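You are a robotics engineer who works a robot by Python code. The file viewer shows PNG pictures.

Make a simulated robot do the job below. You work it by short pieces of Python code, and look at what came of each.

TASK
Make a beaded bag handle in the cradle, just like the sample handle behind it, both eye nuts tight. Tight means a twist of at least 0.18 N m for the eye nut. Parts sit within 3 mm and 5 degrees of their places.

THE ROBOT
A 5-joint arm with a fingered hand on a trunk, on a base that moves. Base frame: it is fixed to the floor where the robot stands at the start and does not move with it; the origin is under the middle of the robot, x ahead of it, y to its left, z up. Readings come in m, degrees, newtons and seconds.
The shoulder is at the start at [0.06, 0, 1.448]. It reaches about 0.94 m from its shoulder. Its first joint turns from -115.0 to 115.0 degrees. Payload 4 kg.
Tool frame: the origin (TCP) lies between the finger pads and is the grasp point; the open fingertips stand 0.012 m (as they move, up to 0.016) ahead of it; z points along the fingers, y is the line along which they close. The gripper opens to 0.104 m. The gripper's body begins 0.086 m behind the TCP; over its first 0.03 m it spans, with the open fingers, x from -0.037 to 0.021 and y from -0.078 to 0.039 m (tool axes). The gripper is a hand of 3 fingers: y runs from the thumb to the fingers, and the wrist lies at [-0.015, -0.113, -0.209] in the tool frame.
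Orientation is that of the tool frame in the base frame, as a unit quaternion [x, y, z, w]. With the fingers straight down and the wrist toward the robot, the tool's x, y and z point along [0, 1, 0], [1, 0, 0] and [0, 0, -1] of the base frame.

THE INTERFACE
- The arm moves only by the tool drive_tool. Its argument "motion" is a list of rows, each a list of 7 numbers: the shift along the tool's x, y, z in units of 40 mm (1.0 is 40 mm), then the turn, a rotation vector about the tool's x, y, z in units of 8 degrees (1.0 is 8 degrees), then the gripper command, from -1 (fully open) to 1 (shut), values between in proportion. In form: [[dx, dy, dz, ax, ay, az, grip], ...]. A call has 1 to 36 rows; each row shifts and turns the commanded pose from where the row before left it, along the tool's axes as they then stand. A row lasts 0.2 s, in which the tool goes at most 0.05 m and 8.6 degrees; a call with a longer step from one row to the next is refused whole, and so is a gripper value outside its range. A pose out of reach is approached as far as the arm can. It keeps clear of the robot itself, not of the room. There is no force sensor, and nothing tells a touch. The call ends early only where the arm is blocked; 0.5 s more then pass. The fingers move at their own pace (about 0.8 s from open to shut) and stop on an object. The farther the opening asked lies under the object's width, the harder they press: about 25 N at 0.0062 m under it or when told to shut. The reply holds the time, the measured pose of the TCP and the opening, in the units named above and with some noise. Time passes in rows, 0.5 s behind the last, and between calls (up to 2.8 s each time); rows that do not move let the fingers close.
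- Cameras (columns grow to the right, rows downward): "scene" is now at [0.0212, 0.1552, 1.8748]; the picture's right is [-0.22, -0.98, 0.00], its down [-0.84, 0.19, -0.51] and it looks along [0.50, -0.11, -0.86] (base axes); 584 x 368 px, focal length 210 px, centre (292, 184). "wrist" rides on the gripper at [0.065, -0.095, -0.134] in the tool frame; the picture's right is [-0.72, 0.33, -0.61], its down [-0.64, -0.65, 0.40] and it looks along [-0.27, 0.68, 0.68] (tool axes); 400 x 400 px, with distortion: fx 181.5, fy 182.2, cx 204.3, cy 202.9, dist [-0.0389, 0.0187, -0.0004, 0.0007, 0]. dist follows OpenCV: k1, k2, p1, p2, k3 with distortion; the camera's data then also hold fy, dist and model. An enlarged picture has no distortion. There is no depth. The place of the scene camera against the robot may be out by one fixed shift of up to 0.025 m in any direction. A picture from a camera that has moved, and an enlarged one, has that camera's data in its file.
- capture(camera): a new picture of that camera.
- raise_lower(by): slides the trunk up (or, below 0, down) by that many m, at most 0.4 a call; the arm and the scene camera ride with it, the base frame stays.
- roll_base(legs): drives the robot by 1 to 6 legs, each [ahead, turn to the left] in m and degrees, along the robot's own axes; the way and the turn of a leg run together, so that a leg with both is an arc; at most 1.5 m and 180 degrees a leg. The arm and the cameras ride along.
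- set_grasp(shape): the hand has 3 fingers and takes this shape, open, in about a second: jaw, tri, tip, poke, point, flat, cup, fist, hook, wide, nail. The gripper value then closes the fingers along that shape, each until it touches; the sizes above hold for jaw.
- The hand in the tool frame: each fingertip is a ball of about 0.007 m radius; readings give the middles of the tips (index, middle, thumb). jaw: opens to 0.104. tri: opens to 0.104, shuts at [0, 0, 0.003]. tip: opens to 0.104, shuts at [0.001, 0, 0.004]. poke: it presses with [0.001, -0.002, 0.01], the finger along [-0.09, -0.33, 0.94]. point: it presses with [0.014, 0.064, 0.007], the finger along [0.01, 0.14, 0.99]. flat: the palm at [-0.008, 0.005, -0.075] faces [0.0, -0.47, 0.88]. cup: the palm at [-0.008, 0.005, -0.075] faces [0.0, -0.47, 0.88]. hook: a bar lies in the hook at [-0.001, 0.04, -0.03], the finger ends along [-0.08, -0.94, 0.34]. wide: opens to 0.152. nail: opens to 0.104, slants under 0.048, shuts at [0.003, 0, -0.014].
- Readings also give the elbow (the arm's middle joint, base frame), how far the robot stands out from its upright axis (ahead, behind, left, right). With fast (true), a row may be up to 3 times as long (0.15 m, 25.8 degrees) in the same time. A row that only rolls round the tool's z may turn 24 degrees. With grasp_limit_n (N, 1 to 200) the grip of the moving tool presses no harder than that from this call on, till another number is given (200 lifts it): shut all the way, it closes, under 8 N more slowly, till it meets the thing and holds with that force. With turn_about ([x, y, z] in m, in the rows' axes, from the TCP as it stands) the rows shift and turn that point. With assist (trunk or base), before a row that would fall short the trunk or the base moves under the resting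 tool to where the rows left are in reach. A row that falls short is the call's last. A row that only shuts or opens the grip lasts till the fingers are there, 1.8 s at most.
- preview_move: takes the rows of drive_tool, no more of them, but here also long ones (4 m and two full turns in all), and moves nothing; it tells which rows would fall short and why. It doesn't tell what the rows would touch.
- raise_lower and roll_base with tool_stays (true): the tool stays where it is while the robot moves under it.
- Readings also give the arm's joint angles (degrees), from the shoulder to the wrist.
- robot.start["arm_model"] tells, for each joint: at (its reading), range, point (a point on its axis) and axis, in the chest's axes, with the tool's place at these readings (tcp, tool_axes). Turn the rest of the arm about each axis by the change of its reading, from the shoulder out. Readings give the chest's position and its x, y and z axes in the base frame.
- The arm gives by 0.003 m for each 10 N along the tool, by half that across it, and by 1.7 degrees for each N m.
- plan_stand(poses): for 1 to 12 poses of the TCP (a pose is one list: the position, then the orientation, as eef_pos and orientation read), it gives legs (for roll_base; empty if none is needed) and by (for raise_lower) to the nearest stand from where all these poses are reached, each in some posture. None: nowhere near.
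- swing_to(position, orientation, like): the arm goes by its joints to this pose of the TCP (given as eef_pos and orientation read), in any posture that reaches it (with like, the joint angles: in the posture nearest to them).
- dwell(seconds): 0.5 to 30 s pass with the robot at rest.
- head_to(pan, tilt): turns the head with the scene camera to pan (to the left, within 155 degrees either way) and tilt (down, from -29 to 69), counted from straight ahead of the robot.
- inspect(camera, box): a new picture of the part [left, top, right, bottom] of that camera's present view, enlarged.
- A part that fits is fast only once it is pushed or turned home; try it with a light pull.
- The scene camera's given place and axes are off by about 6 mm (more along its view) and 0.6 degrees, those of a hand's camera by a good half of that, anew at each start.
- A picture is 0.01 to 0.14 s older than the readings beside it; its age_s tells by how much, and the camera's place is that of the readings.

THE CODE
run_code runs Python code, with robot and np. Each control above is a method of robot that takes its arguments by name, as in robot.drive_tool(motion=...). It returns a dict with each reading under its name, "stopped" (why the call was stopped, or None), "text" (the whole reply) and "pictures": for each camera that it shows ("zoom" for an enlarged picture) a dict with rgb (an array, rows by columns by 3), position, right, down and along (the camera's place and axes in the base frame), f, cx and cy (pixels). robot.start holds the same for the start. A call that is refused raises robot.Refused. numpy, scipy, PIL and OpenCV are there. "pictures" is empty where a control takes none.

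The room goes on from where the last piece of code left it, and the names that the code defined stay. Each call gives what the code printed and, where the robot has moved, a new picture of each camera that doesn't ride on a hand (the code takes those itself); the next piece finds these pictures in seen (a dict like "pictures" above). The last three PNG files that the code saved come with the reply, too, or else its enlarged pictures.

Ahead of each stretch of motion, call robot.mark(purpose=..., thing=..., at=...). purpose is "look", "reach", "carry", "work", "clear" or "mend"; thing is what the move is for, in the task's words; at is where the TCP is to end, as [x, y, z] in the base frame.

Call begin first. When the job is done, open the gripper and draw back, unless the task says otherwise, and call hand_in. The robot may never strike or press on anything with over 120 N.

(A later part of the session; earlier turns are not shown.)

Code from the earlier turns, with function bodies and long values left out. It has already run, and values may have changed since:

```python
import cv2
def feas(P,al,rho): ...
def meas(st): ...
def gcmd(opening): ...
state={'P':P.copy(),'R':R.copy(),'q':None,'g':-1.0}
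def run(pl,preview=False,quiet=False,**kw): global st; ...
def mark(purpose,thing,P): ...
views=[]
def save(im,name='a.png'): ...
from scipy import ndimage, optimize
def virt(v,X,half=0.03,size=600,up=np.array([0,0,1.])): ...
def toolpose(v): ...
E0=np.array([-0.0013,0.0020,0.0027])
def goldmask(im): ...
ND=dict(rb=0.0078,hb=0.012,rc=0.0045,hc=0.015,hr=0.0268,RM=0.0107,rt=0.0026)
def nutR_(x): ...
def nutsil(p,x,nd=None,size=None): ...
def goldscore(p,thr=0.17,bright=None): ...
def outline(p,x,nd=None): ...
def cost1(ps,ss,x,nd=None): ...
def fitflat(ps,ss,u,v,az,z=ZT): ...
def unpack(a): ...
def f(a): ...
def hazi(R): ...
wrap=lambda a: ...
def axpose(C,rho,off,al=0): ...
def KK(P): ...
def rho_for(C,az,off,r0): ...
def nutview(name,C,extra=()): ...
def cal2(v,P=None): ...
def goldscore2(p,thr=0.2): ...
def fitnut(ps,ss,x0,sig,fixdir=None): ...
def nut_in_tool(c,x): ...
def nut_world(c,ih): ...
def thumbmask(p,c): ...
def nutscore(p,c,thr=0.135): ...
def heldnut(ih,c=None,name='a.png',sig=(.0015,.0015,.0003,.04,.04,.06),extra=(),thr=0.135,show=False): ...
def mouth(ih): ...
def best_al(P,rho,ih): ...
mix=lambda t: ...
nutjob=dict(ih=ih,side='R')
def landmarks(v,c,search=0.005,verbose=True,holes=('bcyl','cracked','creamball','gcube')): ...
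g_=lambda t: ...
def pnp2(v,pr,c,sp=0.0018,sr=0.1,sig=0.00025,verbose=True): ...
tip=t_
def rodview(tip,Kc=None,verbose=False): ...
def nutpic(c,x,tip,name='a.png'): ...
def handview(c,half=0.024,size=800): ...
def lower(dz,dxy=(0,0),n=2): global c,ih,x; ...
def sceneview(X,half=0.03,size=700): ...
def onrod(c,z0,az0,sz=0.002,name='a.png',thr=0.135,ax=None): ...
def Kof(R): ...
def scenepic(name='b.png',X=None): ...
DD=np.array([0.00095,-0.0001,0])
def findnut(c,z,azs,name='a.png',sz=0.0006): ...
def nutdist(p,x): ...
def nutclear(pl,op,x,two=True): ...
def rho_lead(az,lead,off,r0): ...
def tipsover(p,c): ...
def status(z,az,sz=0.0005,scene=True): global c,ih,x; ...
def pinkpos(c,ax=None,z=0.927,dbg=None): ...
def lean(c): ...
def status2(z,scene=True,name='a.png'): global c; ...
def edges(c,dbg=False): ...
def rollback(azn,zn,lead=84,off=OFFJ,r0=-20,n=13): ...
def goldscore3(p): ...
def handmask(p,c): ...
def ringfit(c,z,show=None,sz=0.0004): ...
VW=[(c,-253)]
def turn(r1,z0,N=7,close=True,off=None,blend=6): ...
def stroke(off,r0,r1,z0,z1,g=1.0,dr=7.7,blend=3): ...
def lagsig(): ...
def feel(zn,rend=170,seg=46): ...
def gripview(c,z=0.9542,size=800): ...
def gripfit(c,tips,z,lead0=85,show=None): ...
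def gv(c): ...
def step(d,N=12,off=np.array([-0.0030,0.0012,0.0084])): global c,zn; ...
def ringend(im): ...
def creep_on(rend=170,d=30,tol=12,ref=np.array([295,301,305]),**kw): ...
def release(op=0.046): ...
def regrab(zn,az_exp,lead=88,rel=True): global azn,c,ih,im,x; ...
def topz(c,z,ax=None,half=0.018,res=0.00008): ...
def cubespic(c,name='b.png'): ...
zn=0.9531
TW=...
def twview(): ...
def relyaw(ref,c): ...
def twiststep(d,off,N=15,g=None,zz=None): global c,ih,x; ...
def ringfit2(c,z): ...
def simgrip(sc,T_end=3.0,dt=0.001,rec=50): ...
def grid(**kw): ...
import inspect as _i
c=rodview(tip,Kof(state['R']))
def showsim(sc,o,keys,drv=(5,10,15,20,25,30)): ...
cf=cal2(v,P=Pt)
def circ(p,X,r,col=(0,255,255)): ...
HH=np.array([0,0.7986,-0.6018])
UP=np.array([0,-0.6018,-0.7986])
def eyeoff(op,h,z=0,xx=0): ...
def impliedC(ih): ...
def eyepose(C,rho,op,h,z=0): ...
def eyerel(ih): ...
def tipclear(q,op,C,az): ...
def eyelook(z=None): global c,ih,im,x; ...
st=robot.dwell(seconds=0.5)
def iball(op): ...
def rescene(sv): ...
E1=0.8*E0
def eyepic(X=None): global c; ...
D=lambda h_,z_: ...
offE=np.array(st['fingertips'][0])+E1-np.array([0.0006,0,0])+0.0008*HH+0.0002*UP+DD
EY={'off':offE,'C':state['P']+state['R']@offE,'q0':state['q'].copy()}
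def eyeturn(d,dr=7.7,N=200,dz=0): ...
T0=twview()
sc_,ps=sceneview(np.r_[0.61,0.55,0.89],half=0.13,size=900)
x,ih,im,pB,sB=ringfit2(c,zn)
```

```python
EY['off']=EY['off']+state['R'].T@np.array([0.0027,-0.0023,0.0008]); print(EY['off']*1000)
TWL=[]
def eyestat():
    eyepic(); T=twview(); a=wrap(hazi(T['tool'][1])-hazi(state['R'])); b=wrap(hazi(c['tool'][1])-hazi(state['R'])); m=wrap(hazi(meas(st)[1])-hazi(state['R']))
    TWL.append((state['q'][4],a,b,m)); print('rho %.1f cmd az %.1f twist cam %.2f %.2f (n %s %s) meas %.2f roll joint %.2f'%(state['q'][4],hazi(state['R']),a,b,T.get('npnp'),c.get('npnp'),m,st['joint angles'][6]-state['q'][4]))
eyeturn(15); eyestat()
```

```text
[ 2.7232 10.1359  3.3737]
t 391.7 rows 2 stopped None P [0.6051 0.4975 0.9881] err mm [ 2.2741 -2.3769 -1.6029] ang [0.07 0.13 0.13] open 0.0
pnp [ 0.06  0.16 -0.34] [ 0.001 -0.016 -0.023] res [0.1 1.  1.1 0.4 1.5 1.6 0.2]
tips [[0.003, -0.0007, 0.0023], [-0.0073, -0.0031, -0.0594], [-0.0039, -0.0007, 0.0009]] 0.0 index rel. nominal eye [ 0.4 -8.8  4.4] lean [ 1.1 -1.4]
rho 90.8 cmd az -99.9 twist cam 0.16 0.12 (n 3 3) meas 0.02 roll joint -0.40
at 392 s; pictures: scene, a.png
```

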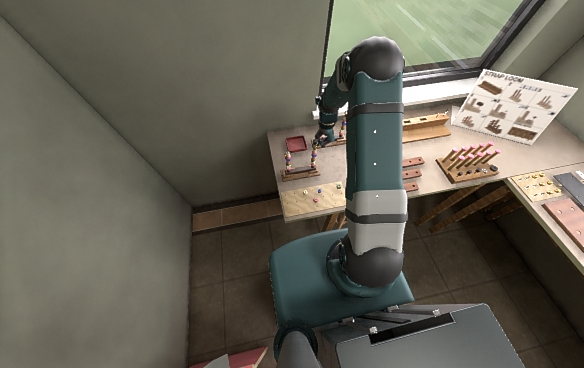

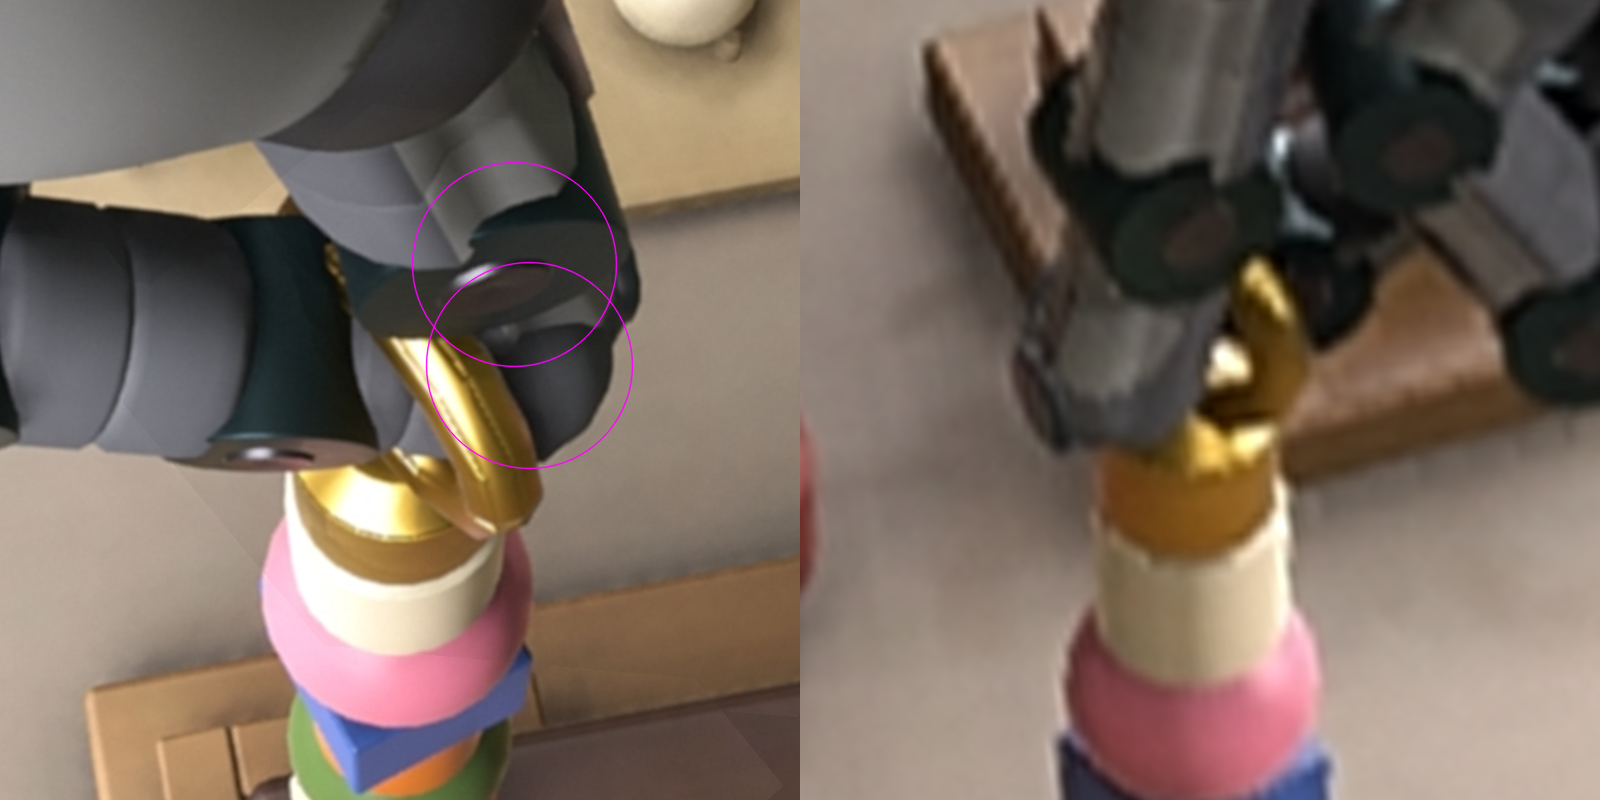

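```python
EY['off']=EY['off']+state['R'].T@np.array([0.0006,0.0,0.0033])
eyeturn(15); eyestat()
```

```text
t 392.7 rows 2 stopped None P [0.6057 0.4988 0.9859] err mm [ 1.7411 -1.5023 -0.5029] ang [0.05 0.28 0.19] open 0.0
pnp [ 0.3   0.04 -0.13] [-0.024  0.015 -0.074] res [0.8 0.1 0.4 0.9 0.5 1.4 0.7 0.2]
tips [[0.003, -0.0007, 0.0023], [-0.0076, -0.0029, -0.0597], [-0.0018, -0.0017, 0.0002]] 0.0 index rel. nominal eye [-0.4 -8.8  1.6] lean [ 1.6 -1.9]
rho 105.8 cmd az -114.3 twist cam 0.27 0.03 (n 5 4) meas -0.01 roll joint -0.60
at 393 s; pictures: scene, a.png
```

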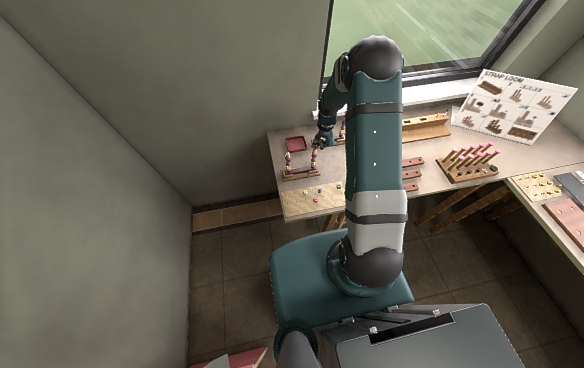

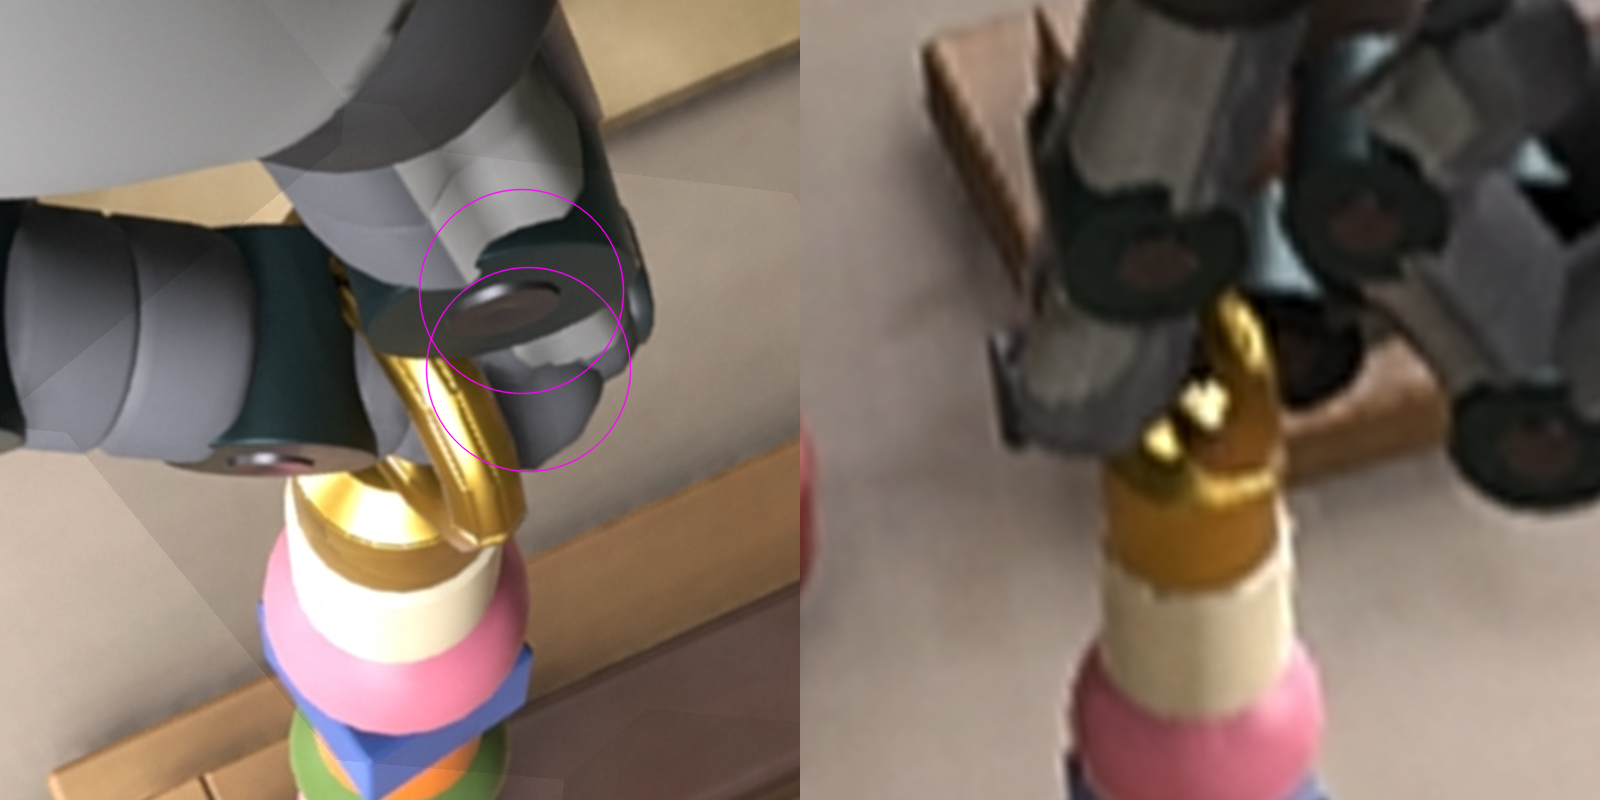

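```python
eyeturn(30); eyestat()
```

```text
t 394.3 rows 4 stopped None P [0.6104 0.4973 0.9851] err mm [ 2.9934 -2.3785 -1.3029] ang [ 0.01 -0.02  0.28] open 0.0
pnp [-0.1   0.02 -0.15] [-0.037  0.024 -0.037] res [2.9 0.3 0.2 0.9 0.5 0.2 1.5 0.4 0.2]
tips [[0.0016, -0.0011, 0.0025], [-0.0089, -0.0015, -0.0581], [-0.0047, 0.0001, 0.0001]] 0.0 index rel. nominal eye [-1.8 -9.   1.5] lean [ 1.4 -1.3]
rho 135.8 cmd az -142.6 twist cam 0.40 0.37 (n 6 6) meas 0.29 roll joint -0.60
at 394 s; pictures: scene, a.png
```

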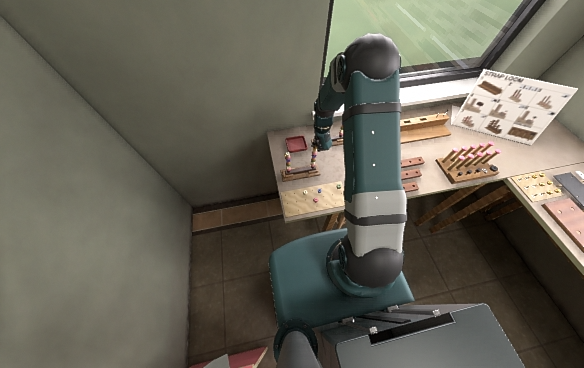

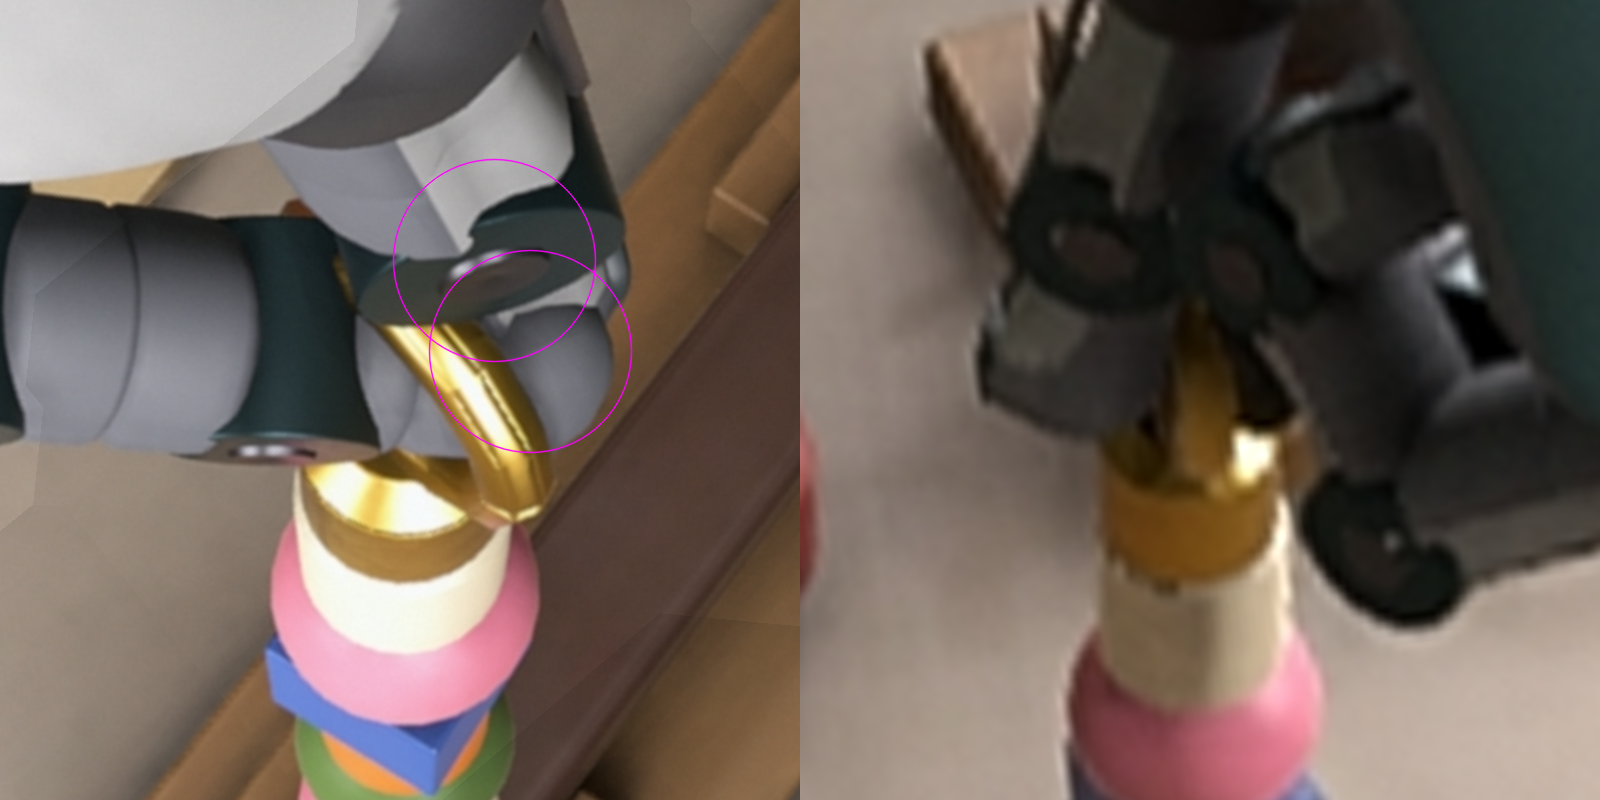

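```python
eyeturn(18); eyestat()
```

```text
t 395.3 rows 3 stopped None P [0.6114 0.4951 0.9853] err mm [ 2.0002 -3.5482 -1.1029] ang [-0.07  0.48  0.32] open 0.0
pnp [0.5  0.21 0.23] [-0.003  0.005  0.053] res [0.2 3.4 2.4 0.3 0.5 0.6 1.3 0.1 1.4 0.4 0.3]
tips [[0.0034, -0.0009, 0.0006], [-0.0089, -0.0015, -0.0581], [-0.0048, 0.001, -0.0002]] 0.0 index rel. nominal eye [ 0.1 -8.1  3.3] lean [ 1.4 -1.5]
rho 153.8 cmd az -159.4 twist cam 0.32 0.32 (n 7 7) meas 0.24 roll joint -0.70
at 395 s; pictures: scene, a.png
```

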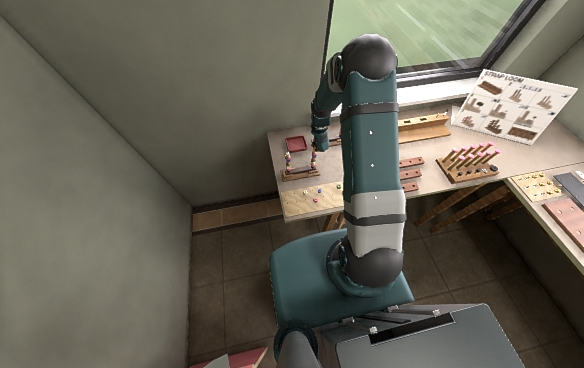

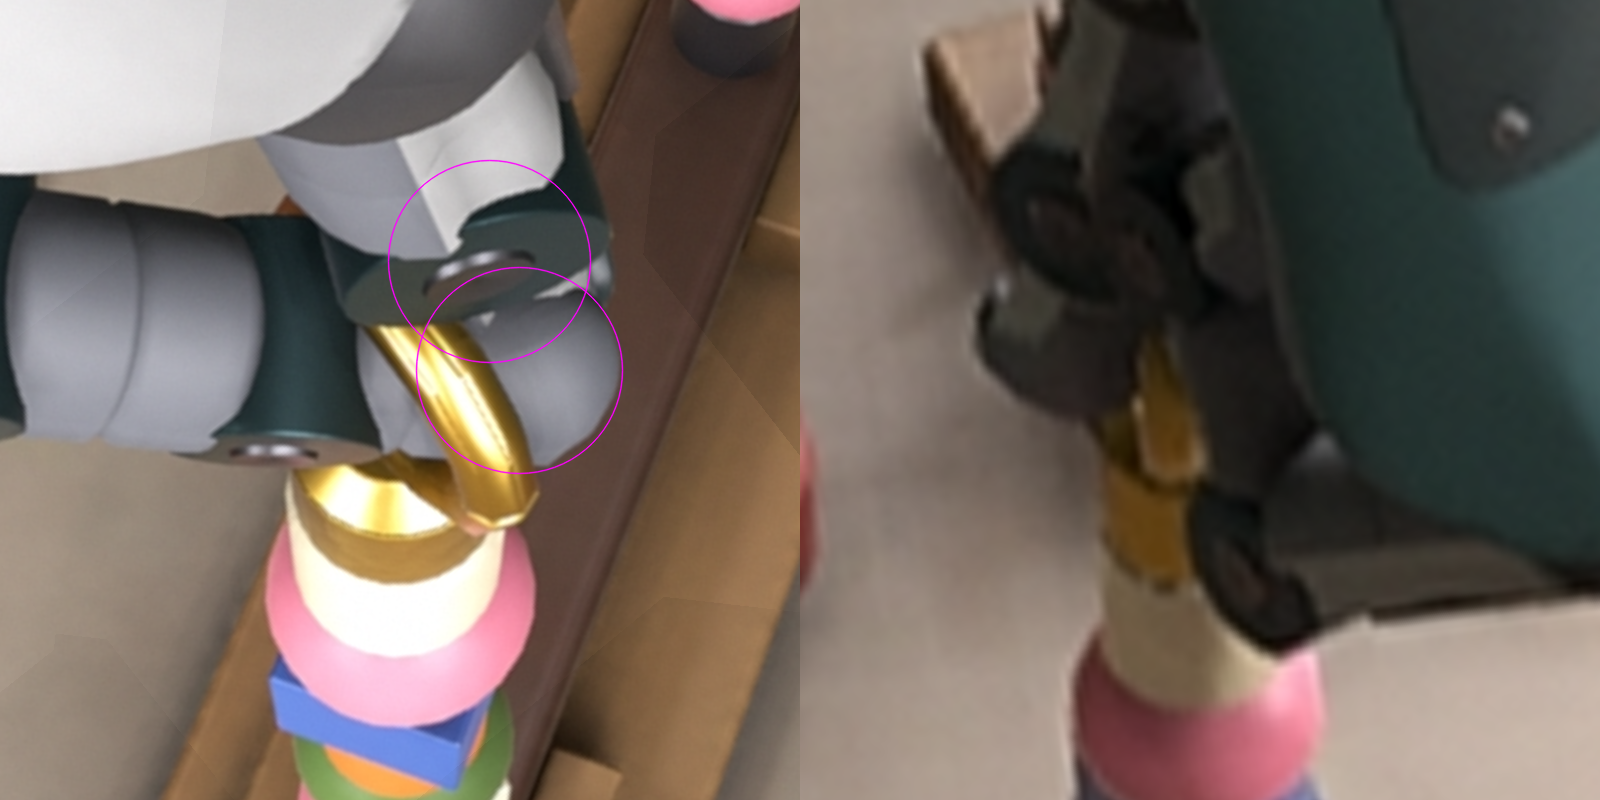

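```python
eyeturn(17.5); eyestat(); print(np.round(TWL,2))
```

```text
t 396.3 rows 3 stopped None P [0.6142 0.4933 0.986 ] err mm [ 3.4991 -3.8829 -0.4029] ang [0.   0.08 0.76] open 0.0
pnp [0.47 0.18 0.25] [ 0.01   0.019 -0.063] res [0.1 0.2 2.3 0.1 0.1 1.1 0.2 0.3 0.2]
tips [[0.0016, -0.0008, 0.0017], [-0.0089, -0.0015, -0.0581], [-0.0048, 0.001, -0.0002]] 0.0 index rel. nominal eye [-1.8 -9.3  2.6] lean [-1.5 -1.8]
rho 171.3 cmd az -175.8 twist cam 0.63 0.62 (n 7 7) meas 0.75 roll joint -0.90
[[ 90.8    0.16   0.12   0.02]
 [105.8    0.27   0.03  -0.01]
 [135.8    0.4    0.37   0.29]
 [153.8    0.32   0.32   0.24]
 [171.3    0.63   0.62   0.75]]
at 396 s; pictures: scene, a.png
```

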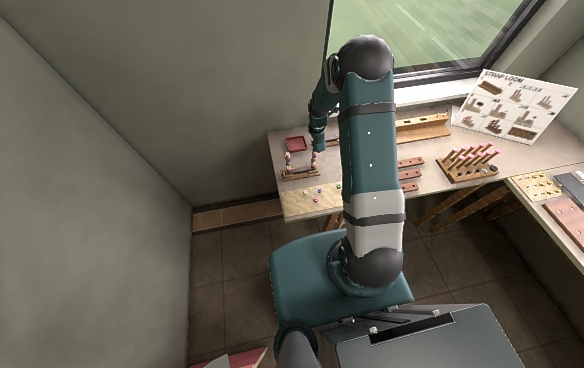

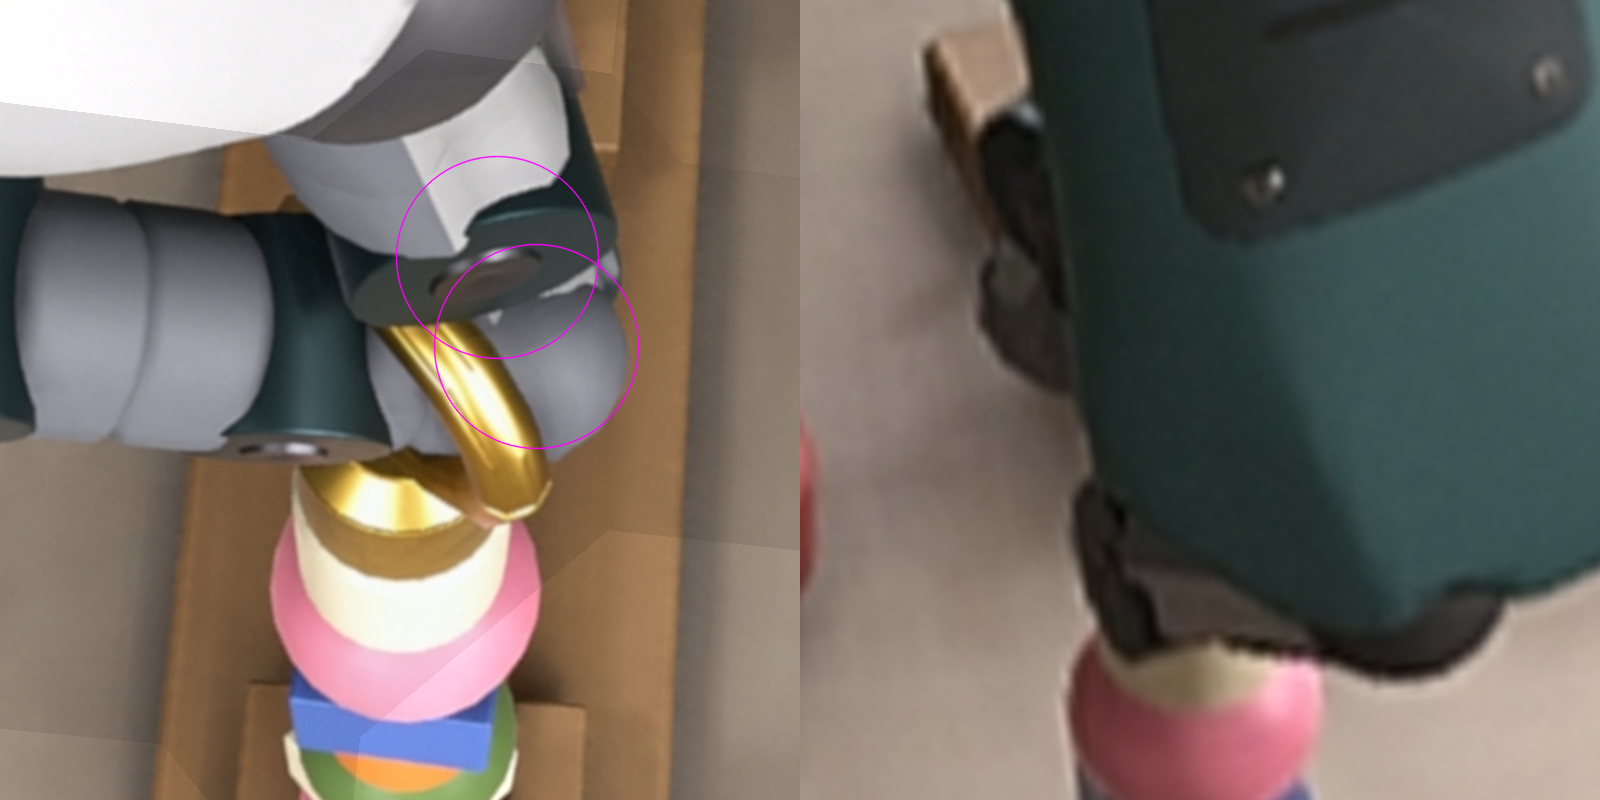

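```python
am=robot.start['arm_model']; print([(j.get('name'),j['range']) for j in am['joints']] if isinstance(am,dict) and 'joints' in am else am)
for i in range(3):
    T=twview(); print(round(wrap(hazi(T['tool'][1])-hazi(state['R'])),3),T.get('npnp'),round(wrap(hazi(toolpose(T)[1])-hazi(state['R'])),3))
print(st['joint angles'])
for nm in ('cA','cref','c1','cA0','cB0','T1','T2'):
    w=globals()[nm]; print(nm,round(hazi(w['cmd'][1]),1),round(wrap(hazi(w['tool'][1])-hazi(w['cmd'][1])),3),w['npnp'])
```

```text
{'at': [-70.82, 100.98, 0.0, 127.87, 0.0, -114.41, 3.03], 'range': [[-112.0, 112.0], [-18.0, 155.0], [0.0, 0.0], [2.0, 147.0], [0.0, 0.0], [-115.0, 115.0], [-172.0, 172.0]], 'point': [[0.06, -0.0003, -0.0999], [0.06, -0.0003, 0.0001], [0.0928, 0.0941, -0.0193], [0.1671, 0.3077, -0.1012], [0.1471, 0.2502, -0.204], [0.0875, 0.0788, -0.3627], [0.1084, 0.139, -0.3917]], 'axis': [[0.0, 0.0002, -1.0], [-0.9445, 0.3285, 0.0001], [0.0, 0.0, 0.0], [-0.9445, 0.3285, 0.0001], [0.0, 0.0, 0.0], [-0.9445, 0.3285, 0.0001], [0.299, 0.86, -0.4136]], 'slides': [False, False, False, False, False, False, False], 'tcp': [0.1372, 0.2733, -0.4914], 'tool_axes': [[-0.936, 0.3487, 0.0482], [0.3282, 0.8152, 0.4772], [0.1271, 0.4625, -0.8775]]}
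0.634 7 0.384
0.631 7 0.381
0.63 7 0.38
[5.5, 45.5, 0.0, 99.2, 0.0, 35.3, 170.4]
cA 13.0 0.054 7
cref 59.8 -0.055 13
c1 59.9 -0.038 11
cA0 -175.4 0.267 9
cB0 8.9 -0.012 7
T1 -106.5 0.03 5
T2 -118.0 0.232 5
at 396 s; pictures: 3088_zoom.png, 3089_zoom.png, 3090_zoom.png
```

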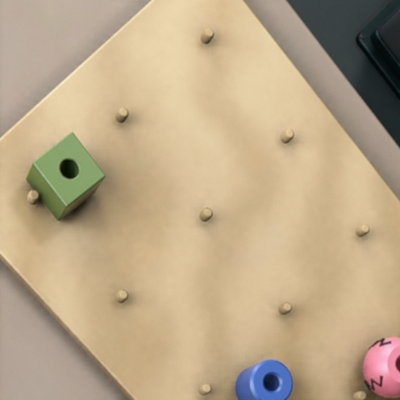

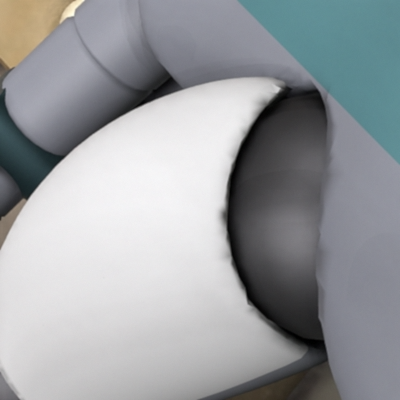

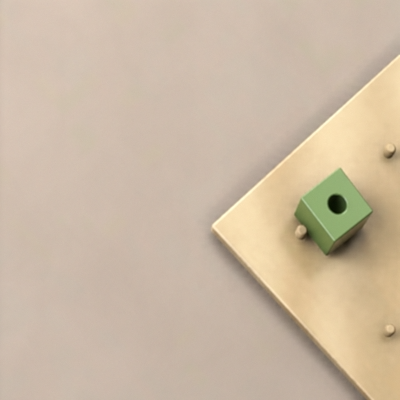

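```python
def iball(op): return np.array([0.0002,0.0068+op/2,0.0040])
def eyeq(rho,op,h,z,xx=0): return axpose(EY['C'],rho,iball(op)+E1+DD-np.array([xx,0,0])-h*HH-z*UP,0)
EY['deep']=EY['off'].copy(); EY['sh']=offE.copy(); print(EY['deep']*1000,EY['sh']*1000)
def eyeback(d=34,n=5):
    r0=state['q'][4]; q0=state['q'].copy(); e0=q0-axpose(EY['C'],r0,EY['deep'],0); pl=[]
    for i in range(1,n+1):
        t=i/n; s=min(1,i/3); pl.append((axpose(EY['C'],r0-d*t,EY['deep']+(EY['sh']-EY['deep'])*s,0)+e0*(1-t),1.0))
    mark('clear',('right' if nutjob['side']=='R' else 'left')+' eye nut',pl[-1][0][:3]); run(pl,grasp_limit_n=3)
eyeback(); eyestat()
```

```text
[3.3142 8.0672 0.8005] [0.21   8.6185 5.5188]
t 397.8 rows 5 stopped None P [0.6106 0.4922 0.9888] err mm [ 3.0439 -2.7686 -1.7029] ang [-0.01  0.09  0.23] open 0.0
pnp [ 0.02  0.16 -0.2 ] [-0.036  0.022 -0.063] res [3.2 0.4 0.5 1.2 1.1 0.9 0.2 1.4 0.3 0.2]
tips [[0.0018, 0.0047, 0.0029], [-0.0081, -0.003, -0.0545], [0.0, -0.0038, 0.0025]] 0.0 index rel. nominal eye [ 2.1 -2.   1.6] lean [ 0.  -5.7]
rho 137.3 cmd az -144.5 twist cam 0.26 0.23 (n 5 5) meas 0.20 roll joint -0.40
at 398 s; pictures: scene, a.png
```

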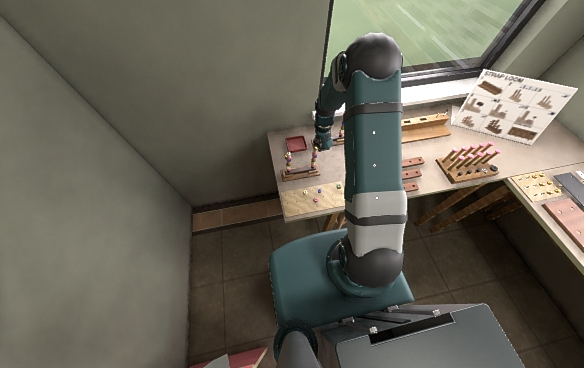

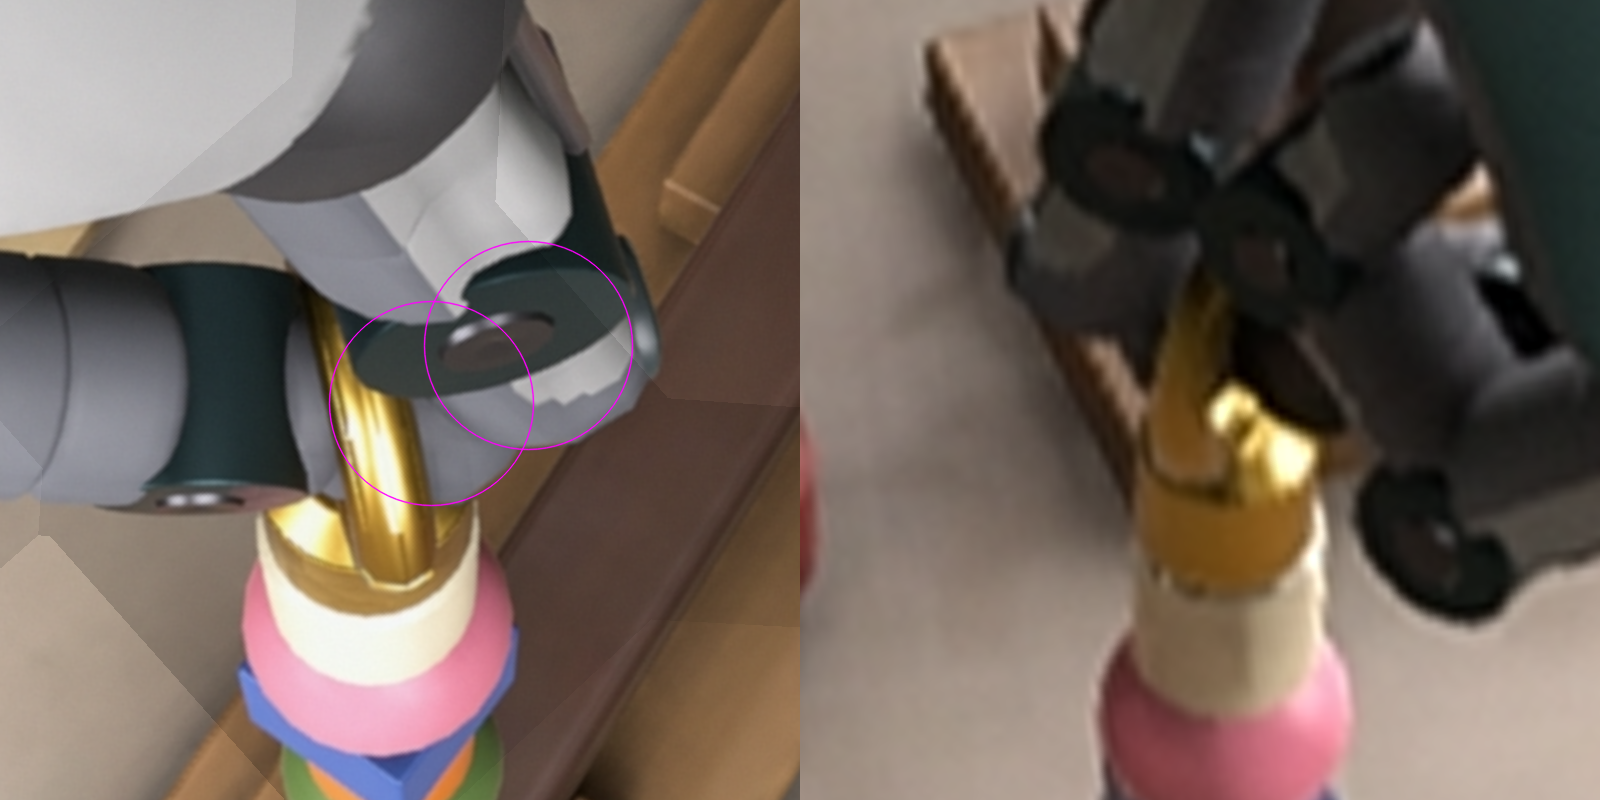

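```python
def eyeout(r,az_new=None,op=0.016):
    pts=[(0.004,-2.8,1.0),(0.010,1.2,0.9),(op,5.5,1.6),(op,9.5,4),(op,12,9.5),(op,12,17),(op,9,24)]
    return [(eyeq(r,o_,h_/1000,z_/1000),gcmd(o_)) for o_,h_,z_ in pts]
def rho_eye(az,r0): return optimize.brentq(lambda r:wrap(hazi(feas(eyeq(r,0,0,0)[:3],0,r))-az),r0-50,r0+50)
def eyeroll(r0,r1,op=0.016,h=0.009,z=0.024,dr=15):
    n=int(np.ceil(abs(r1-r0)/dr)); ss=[(lambda t:0.6*t+0.4*t*t*(3-2*t))(i/n) for i in range(1,n+1)]
    return [(eyeq(r0+(r1-r0)*s,op,h,z),gcmd(op)) for s in ss]
r0=state['q'][4]; pl=eyeout(r0); r1=rho_eye(43,-49); print(r1,state['q']); 
for q,g in pl: print(q.round(4))
mark('clear','right eye nut',pl[-1][0][:3]); run(pl,grasp_limit_n=3)
c=rodview(tip,Kof(state['R'])); x,ih,im,pB,sB=ringfit(c,zn); print(st['fingertips'],lean(c)*1000)
sc_,ps=sceneview(np.r_[0.61,0.55,0.89],half=0.13,size=700); save(np.hstack([im,ps['rgb']]),'a.png')
```

```text
-47.613766477517835 [  0.6075   0.495    0.9905   0.     137.2974]
[  0.6106   0.4971   0.993    0.     137.2974]
[  0.6093   0.4962   0.9947   0.     137.2974]
[  0.6078   0.4951   0.9972   0.     137.2974]
[  0.6045   0.4927   0.9996   0.     137.2974]
[  0.6025   0.4913   1.0051   0.     137.2974]
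[  0.6025   0.4913   1.0126   0.     137.2974]
[  0.605    0.493    1.0196   0.     137.2974]
t 400.2 rows 7 stopped None P [0.6074 0.4921 1.0187] err mm [ 2.4558 -0.8991 -0.937 ] ang [-0.09  0.04  0.27] open 0.016
pnp [ 0.42 -0.04 -0.39] [-0.037 -0.024 -0.005] res [4.9 2.2 0.1 0.4 1.  1.1 0.6 0.3 1.3 0.3 0.2]
nut [ 1.02 -1.17 -1.15] az -53.4 lead 89.0 q 0.51 ring in tool [-1.5 23.8 30.4]
[[-0.0001, 0.015, 0.0043], [-0.0082, -0.0037, -0.0469], [-0.0003, -0.0162, 0.003]] [ 1.9649 -3.3842]
at 400 s; pictures: scene, a.png
```

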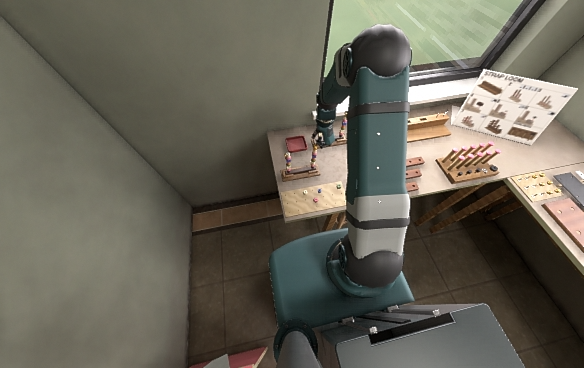

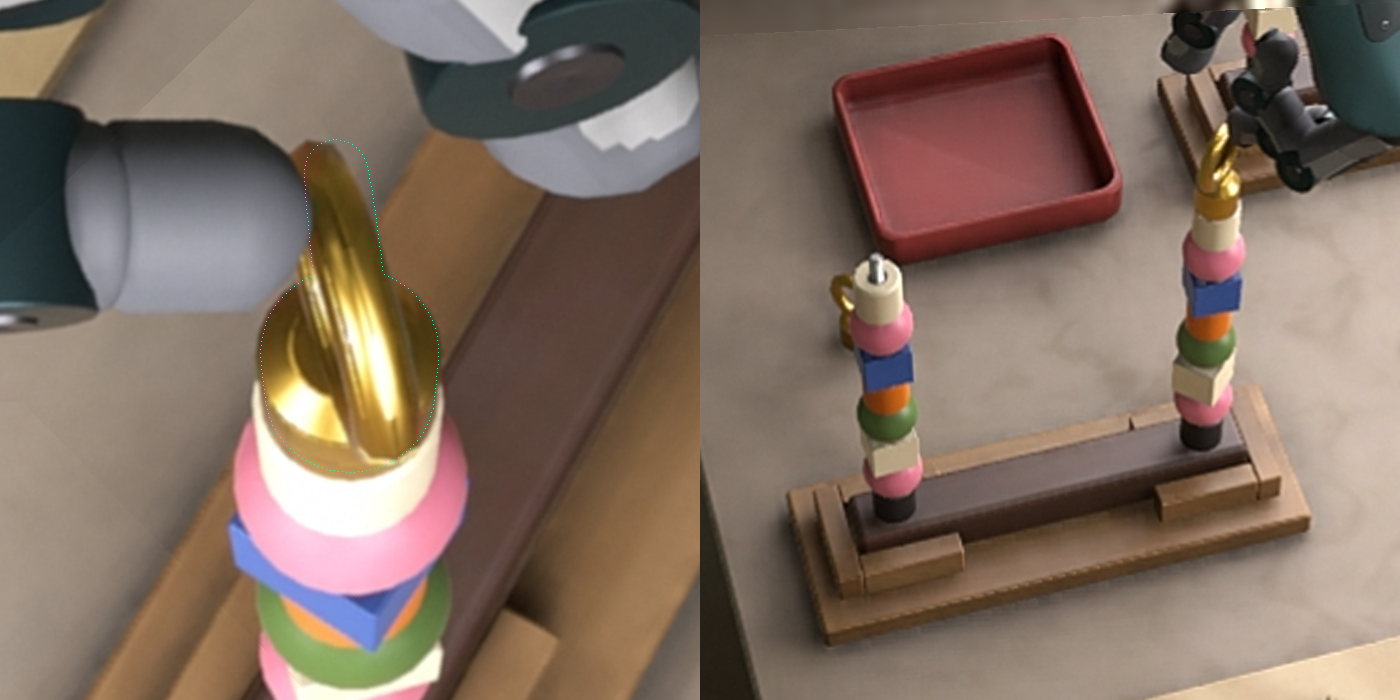

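```python
r0=state['q'][4]; r1=rho_eye(-50+86,-42); pl=eyeroll(r0,r1)
pl[-1]=(eyeq(r1,0.016,0.011,0.021),gcmd(0.016)); pl+=[(eyeq(r1,0.016,0.012,0.014),gcmd(0.016)),(eyeq(r1,0.016,0.0115,0.006),gcmd(0.016)),(eyeq(r1,0.016,0.011,0.003),gcmd(0.016))]
print(r1,run(pl,preview=True)[:80])
mark('reach','right eye nut',pl[-1][0][:3]); run(pl,fast=True,grasp_limit_n=3)
def eyelook(z=None):
    global c,x,ih,im
    c=rodview(tip,Kof(state['R'])); x,ih,im,pB,sB=ringfit(c,zn if z is None else z)
    Pt,Rt=c['tool']; ft=np.array(st['fingertips'])+E1; p=virt(c,x[:3]+[0,0,0.022],half=0.028,size=800); p['rgb']=np.ascontiguousarray(outline(p,x))
    for k in (0,2): circ(p,Pt+Rt@(ft[k]+E0),0.007,(255,0,255))
    sc_,ps=sceneview(x[:3]+[0,0,0.02],half=0.035,size=800)
    save(np.hstack([p['rgb'],ps['rgb']]),'a.png'); d=ft[0]-ih['c']; rel=np.array([d[0],d@HH,d@UP])*1000
    print('tips',st['fingertips'],st['opening'],'index rel. eye (x,h,z)',rel.round(1),'implied C - C',((impliedC(ih)-EY['C'])*1000).round(1),'yaw off',round(wrap(hazi(c['tool'][1])-hazi(state['R'])),2)); return rel
rel=eyelook()
```

```text
-41.03142670733863 every row is in reach
fingertips at the last pose, as now bent (base frame): [[0
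t 403.5 rows 15 stopped None P [0.6094 0.4911 0.9975] err mm [ 3.2095 -2.5871 -1.1378] ang [-0.08  0.04 -0.07] open 0.016
pnp [-0.27  0.45 -0.05] [ 0.028  0.036 -0.045] res [0.1 0.3 1.5 0.1 0.2 0.2 1.2 0.7 0.5 1.7 0.8 2.  0.4 1.2 0.3 2.  0.2 0.4]
nut [ 1.57 -1.73 -1.1 ] az -44.9 lead 81.4 q 0.5 ring in tool [-1.5  9.7 15.1]
tips [[-0.0001, 0.015, 0.0043], [-0.0082, -0.0037, -0.0469], [-0.0003, -0.0162, 0.003]] 0.016 index rel. eye (x,h,z) [ 0.4 10.7  2.7] implied C - C [ 0.6 -0.4 -0.1] yaw off 0.12
at 404 s; pictures: scene, a.png
```

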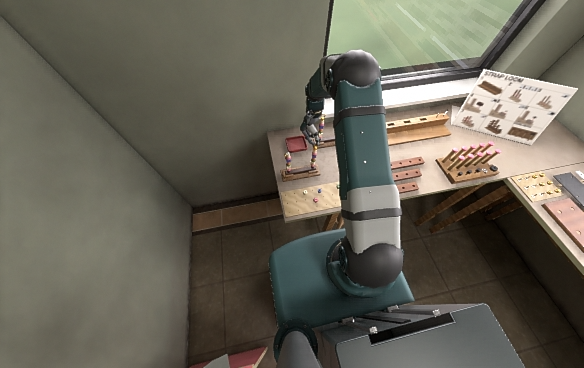

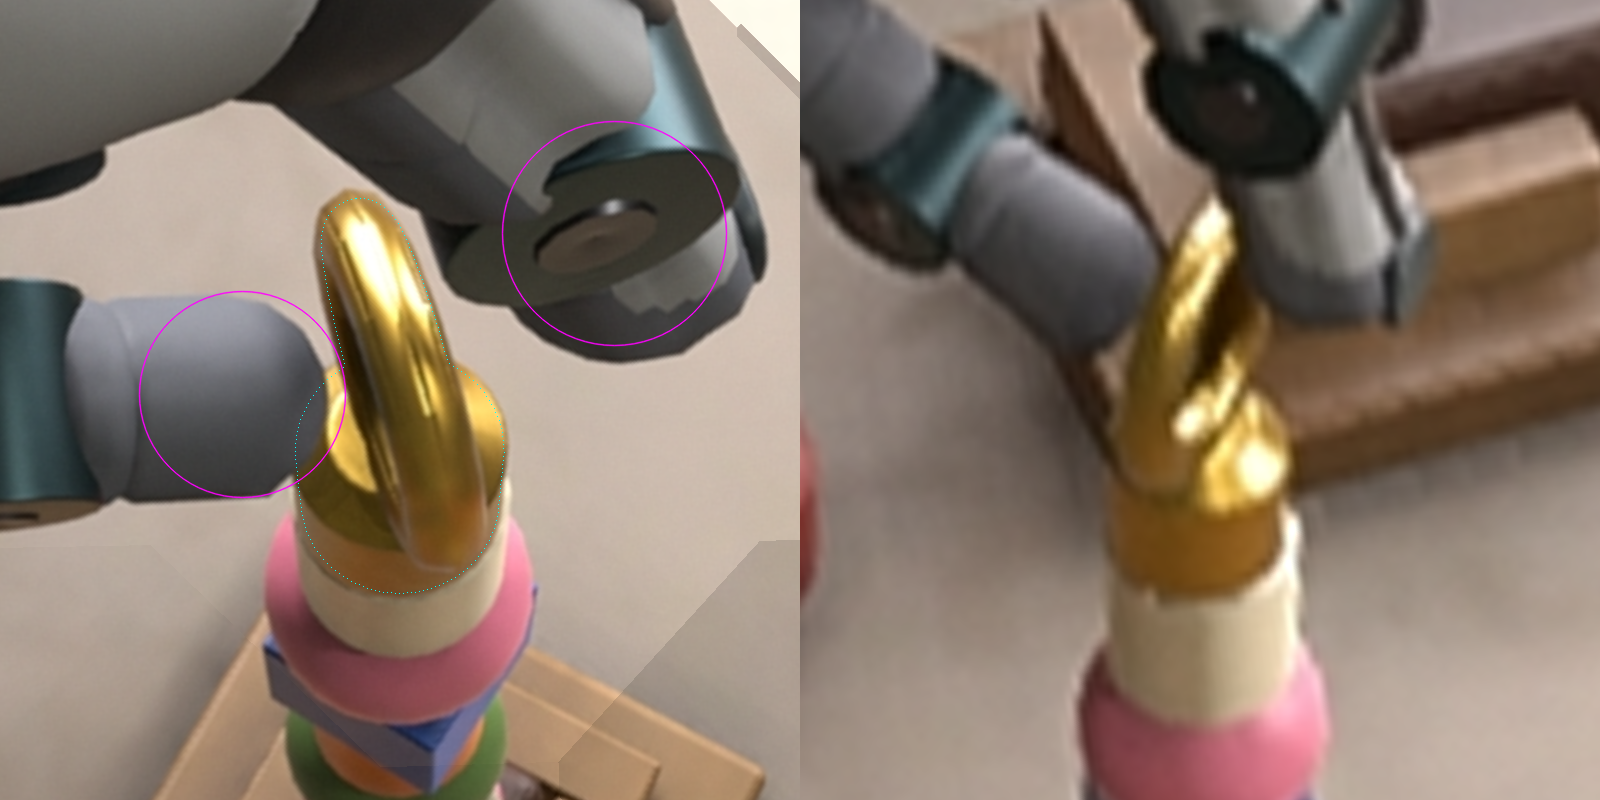

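```python
def eyein(r1,op=0.016):
    r0=state['q'][4]; S=[(1.6,5.4,0,0.6),(0.6,4.3,0,1),(0.4,2.8,1,1),(0.2,1.3,1,1),(-0.3,-0.1,1,1),(-0.5,-0.4,1,1)]
    pl=[(eyeq(r0+(r1-r0)*t,0,h_/1000,z_/1000),1.0 if g_ else gcmd(op)) for h_,z_,g_,t in S]
    mark('reach',('right' if nutjob['side']=='R' else 'left')+' eye nut',pl[-1][0][:3]); run(pl,grasp_limit_n=4)
EY['C']=EY['C']+0.8*(impliedC(ih)-EY['C']); XE=np.r_[x[:2],x[2]+ND['hr']]
eyein(state['q'][4]-4.5); eyestat()
```

```text
t 405.2 rows 6 stopped None P [0.6062 0.4879 0.9899] err mm [ 3.4561 -2.2862 -0.4749] ang [ 0.06 -0.02  0.14] open 0.0092
pnp [0.29 0.44 0.29] [ 0.029  0.009 -0.092] res [0.  0.4 1.5 0.1 0.2 0.1 1.1 0.2 1.  0.1 0.6 0.3 1.1 0.2 1.3 0.1]
tips [[0.001, 0.012, 0.0047], [-0.0084, -0.0028, -0.0503], [-0.0001, -0.0085, 0.0021]] 0.0092 index rel. nominal eye [ 0.6  3.8 -3.5] lean [-3.1 -2.8]
rho -45.5 cmd az 40.7 twist cam 0.14 0.17 (n 11 11) meas 0.16 roll joint -0.27
at 405 s; pictures: scene, a.png
```

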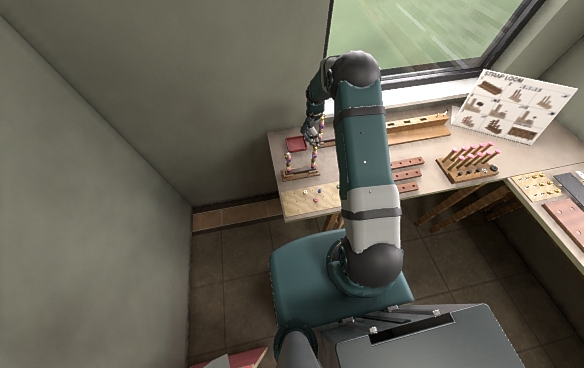

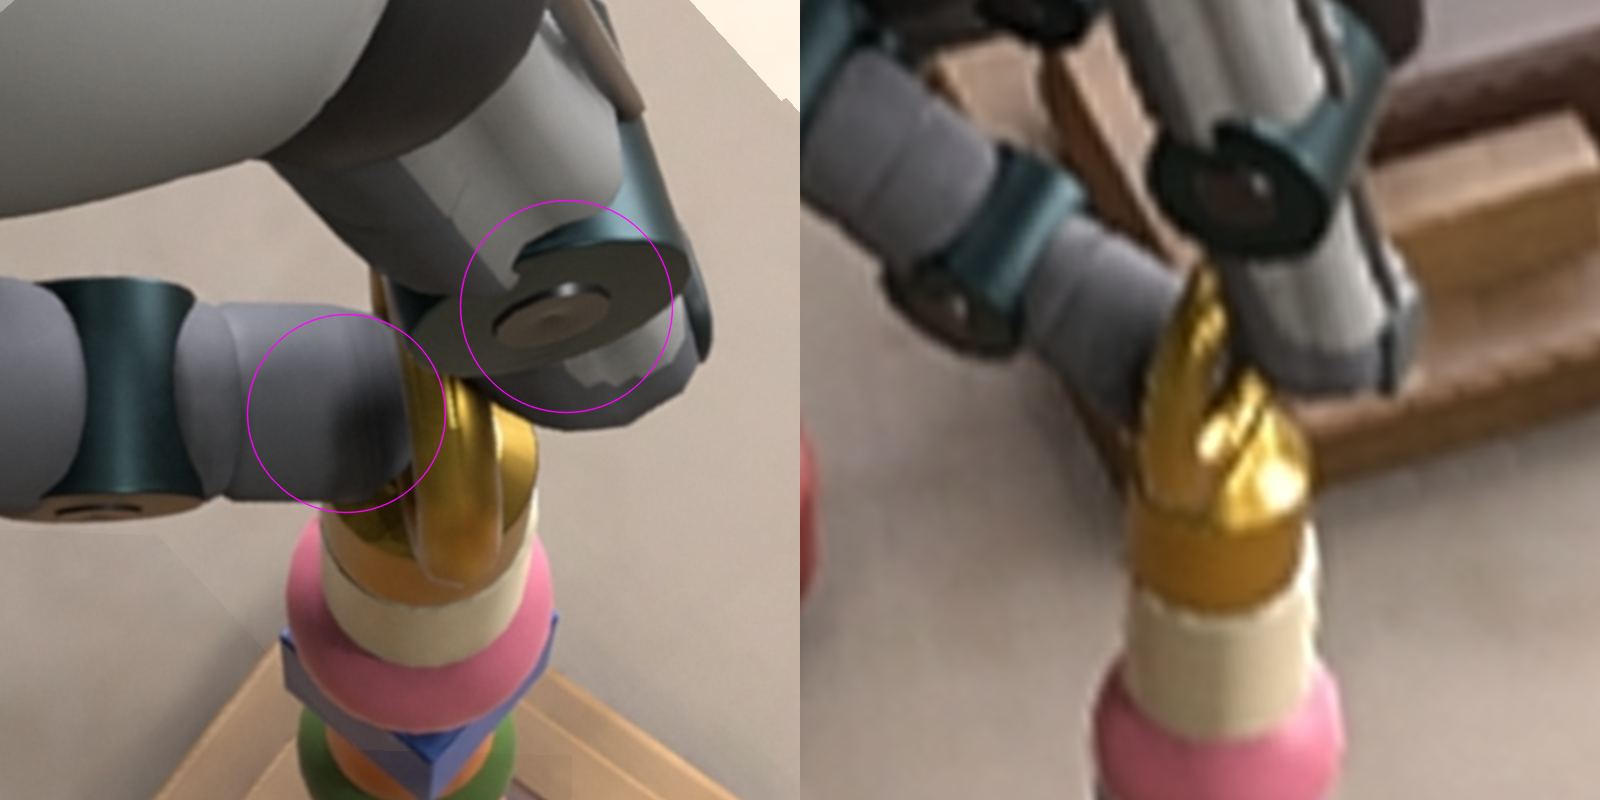

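```python
q=state['q'].copy(); q[2]+=0.0036
mark('mend','right eye nut',q[:3]); run([(q,1.0),(q,1.0),(q,1.0)],grasp_limit_n=4); eyepic()
```

```text
t 406.0 rows 3 stopped None P [0.6049 0.488  0.9935] err mm [ 2.1901 -2.0934 -0.4749] ang [-0.02  0.14  0.22] open 0.0087
pnp [ 0.4   0.3  -0.37] [ 0.027  0.004 -0.069] res [0.1 0.3 1.4 0.1 0.2 0.2 1.1 0.2 0.6 0.2 0.4 0.3 1.1 0.3 1.7 0.1]
tips [[-0.0006, 0.013, 0.0042], [-0.0077, -0.0031, -0.0551], [0.0006, -0.0084, 0.0018]] 0.0087 index rel. nominal eye [-0.9  4.7 -0.8] lean [-2.1 -0.1]
at 406 s; pictures: scene, a.png
```

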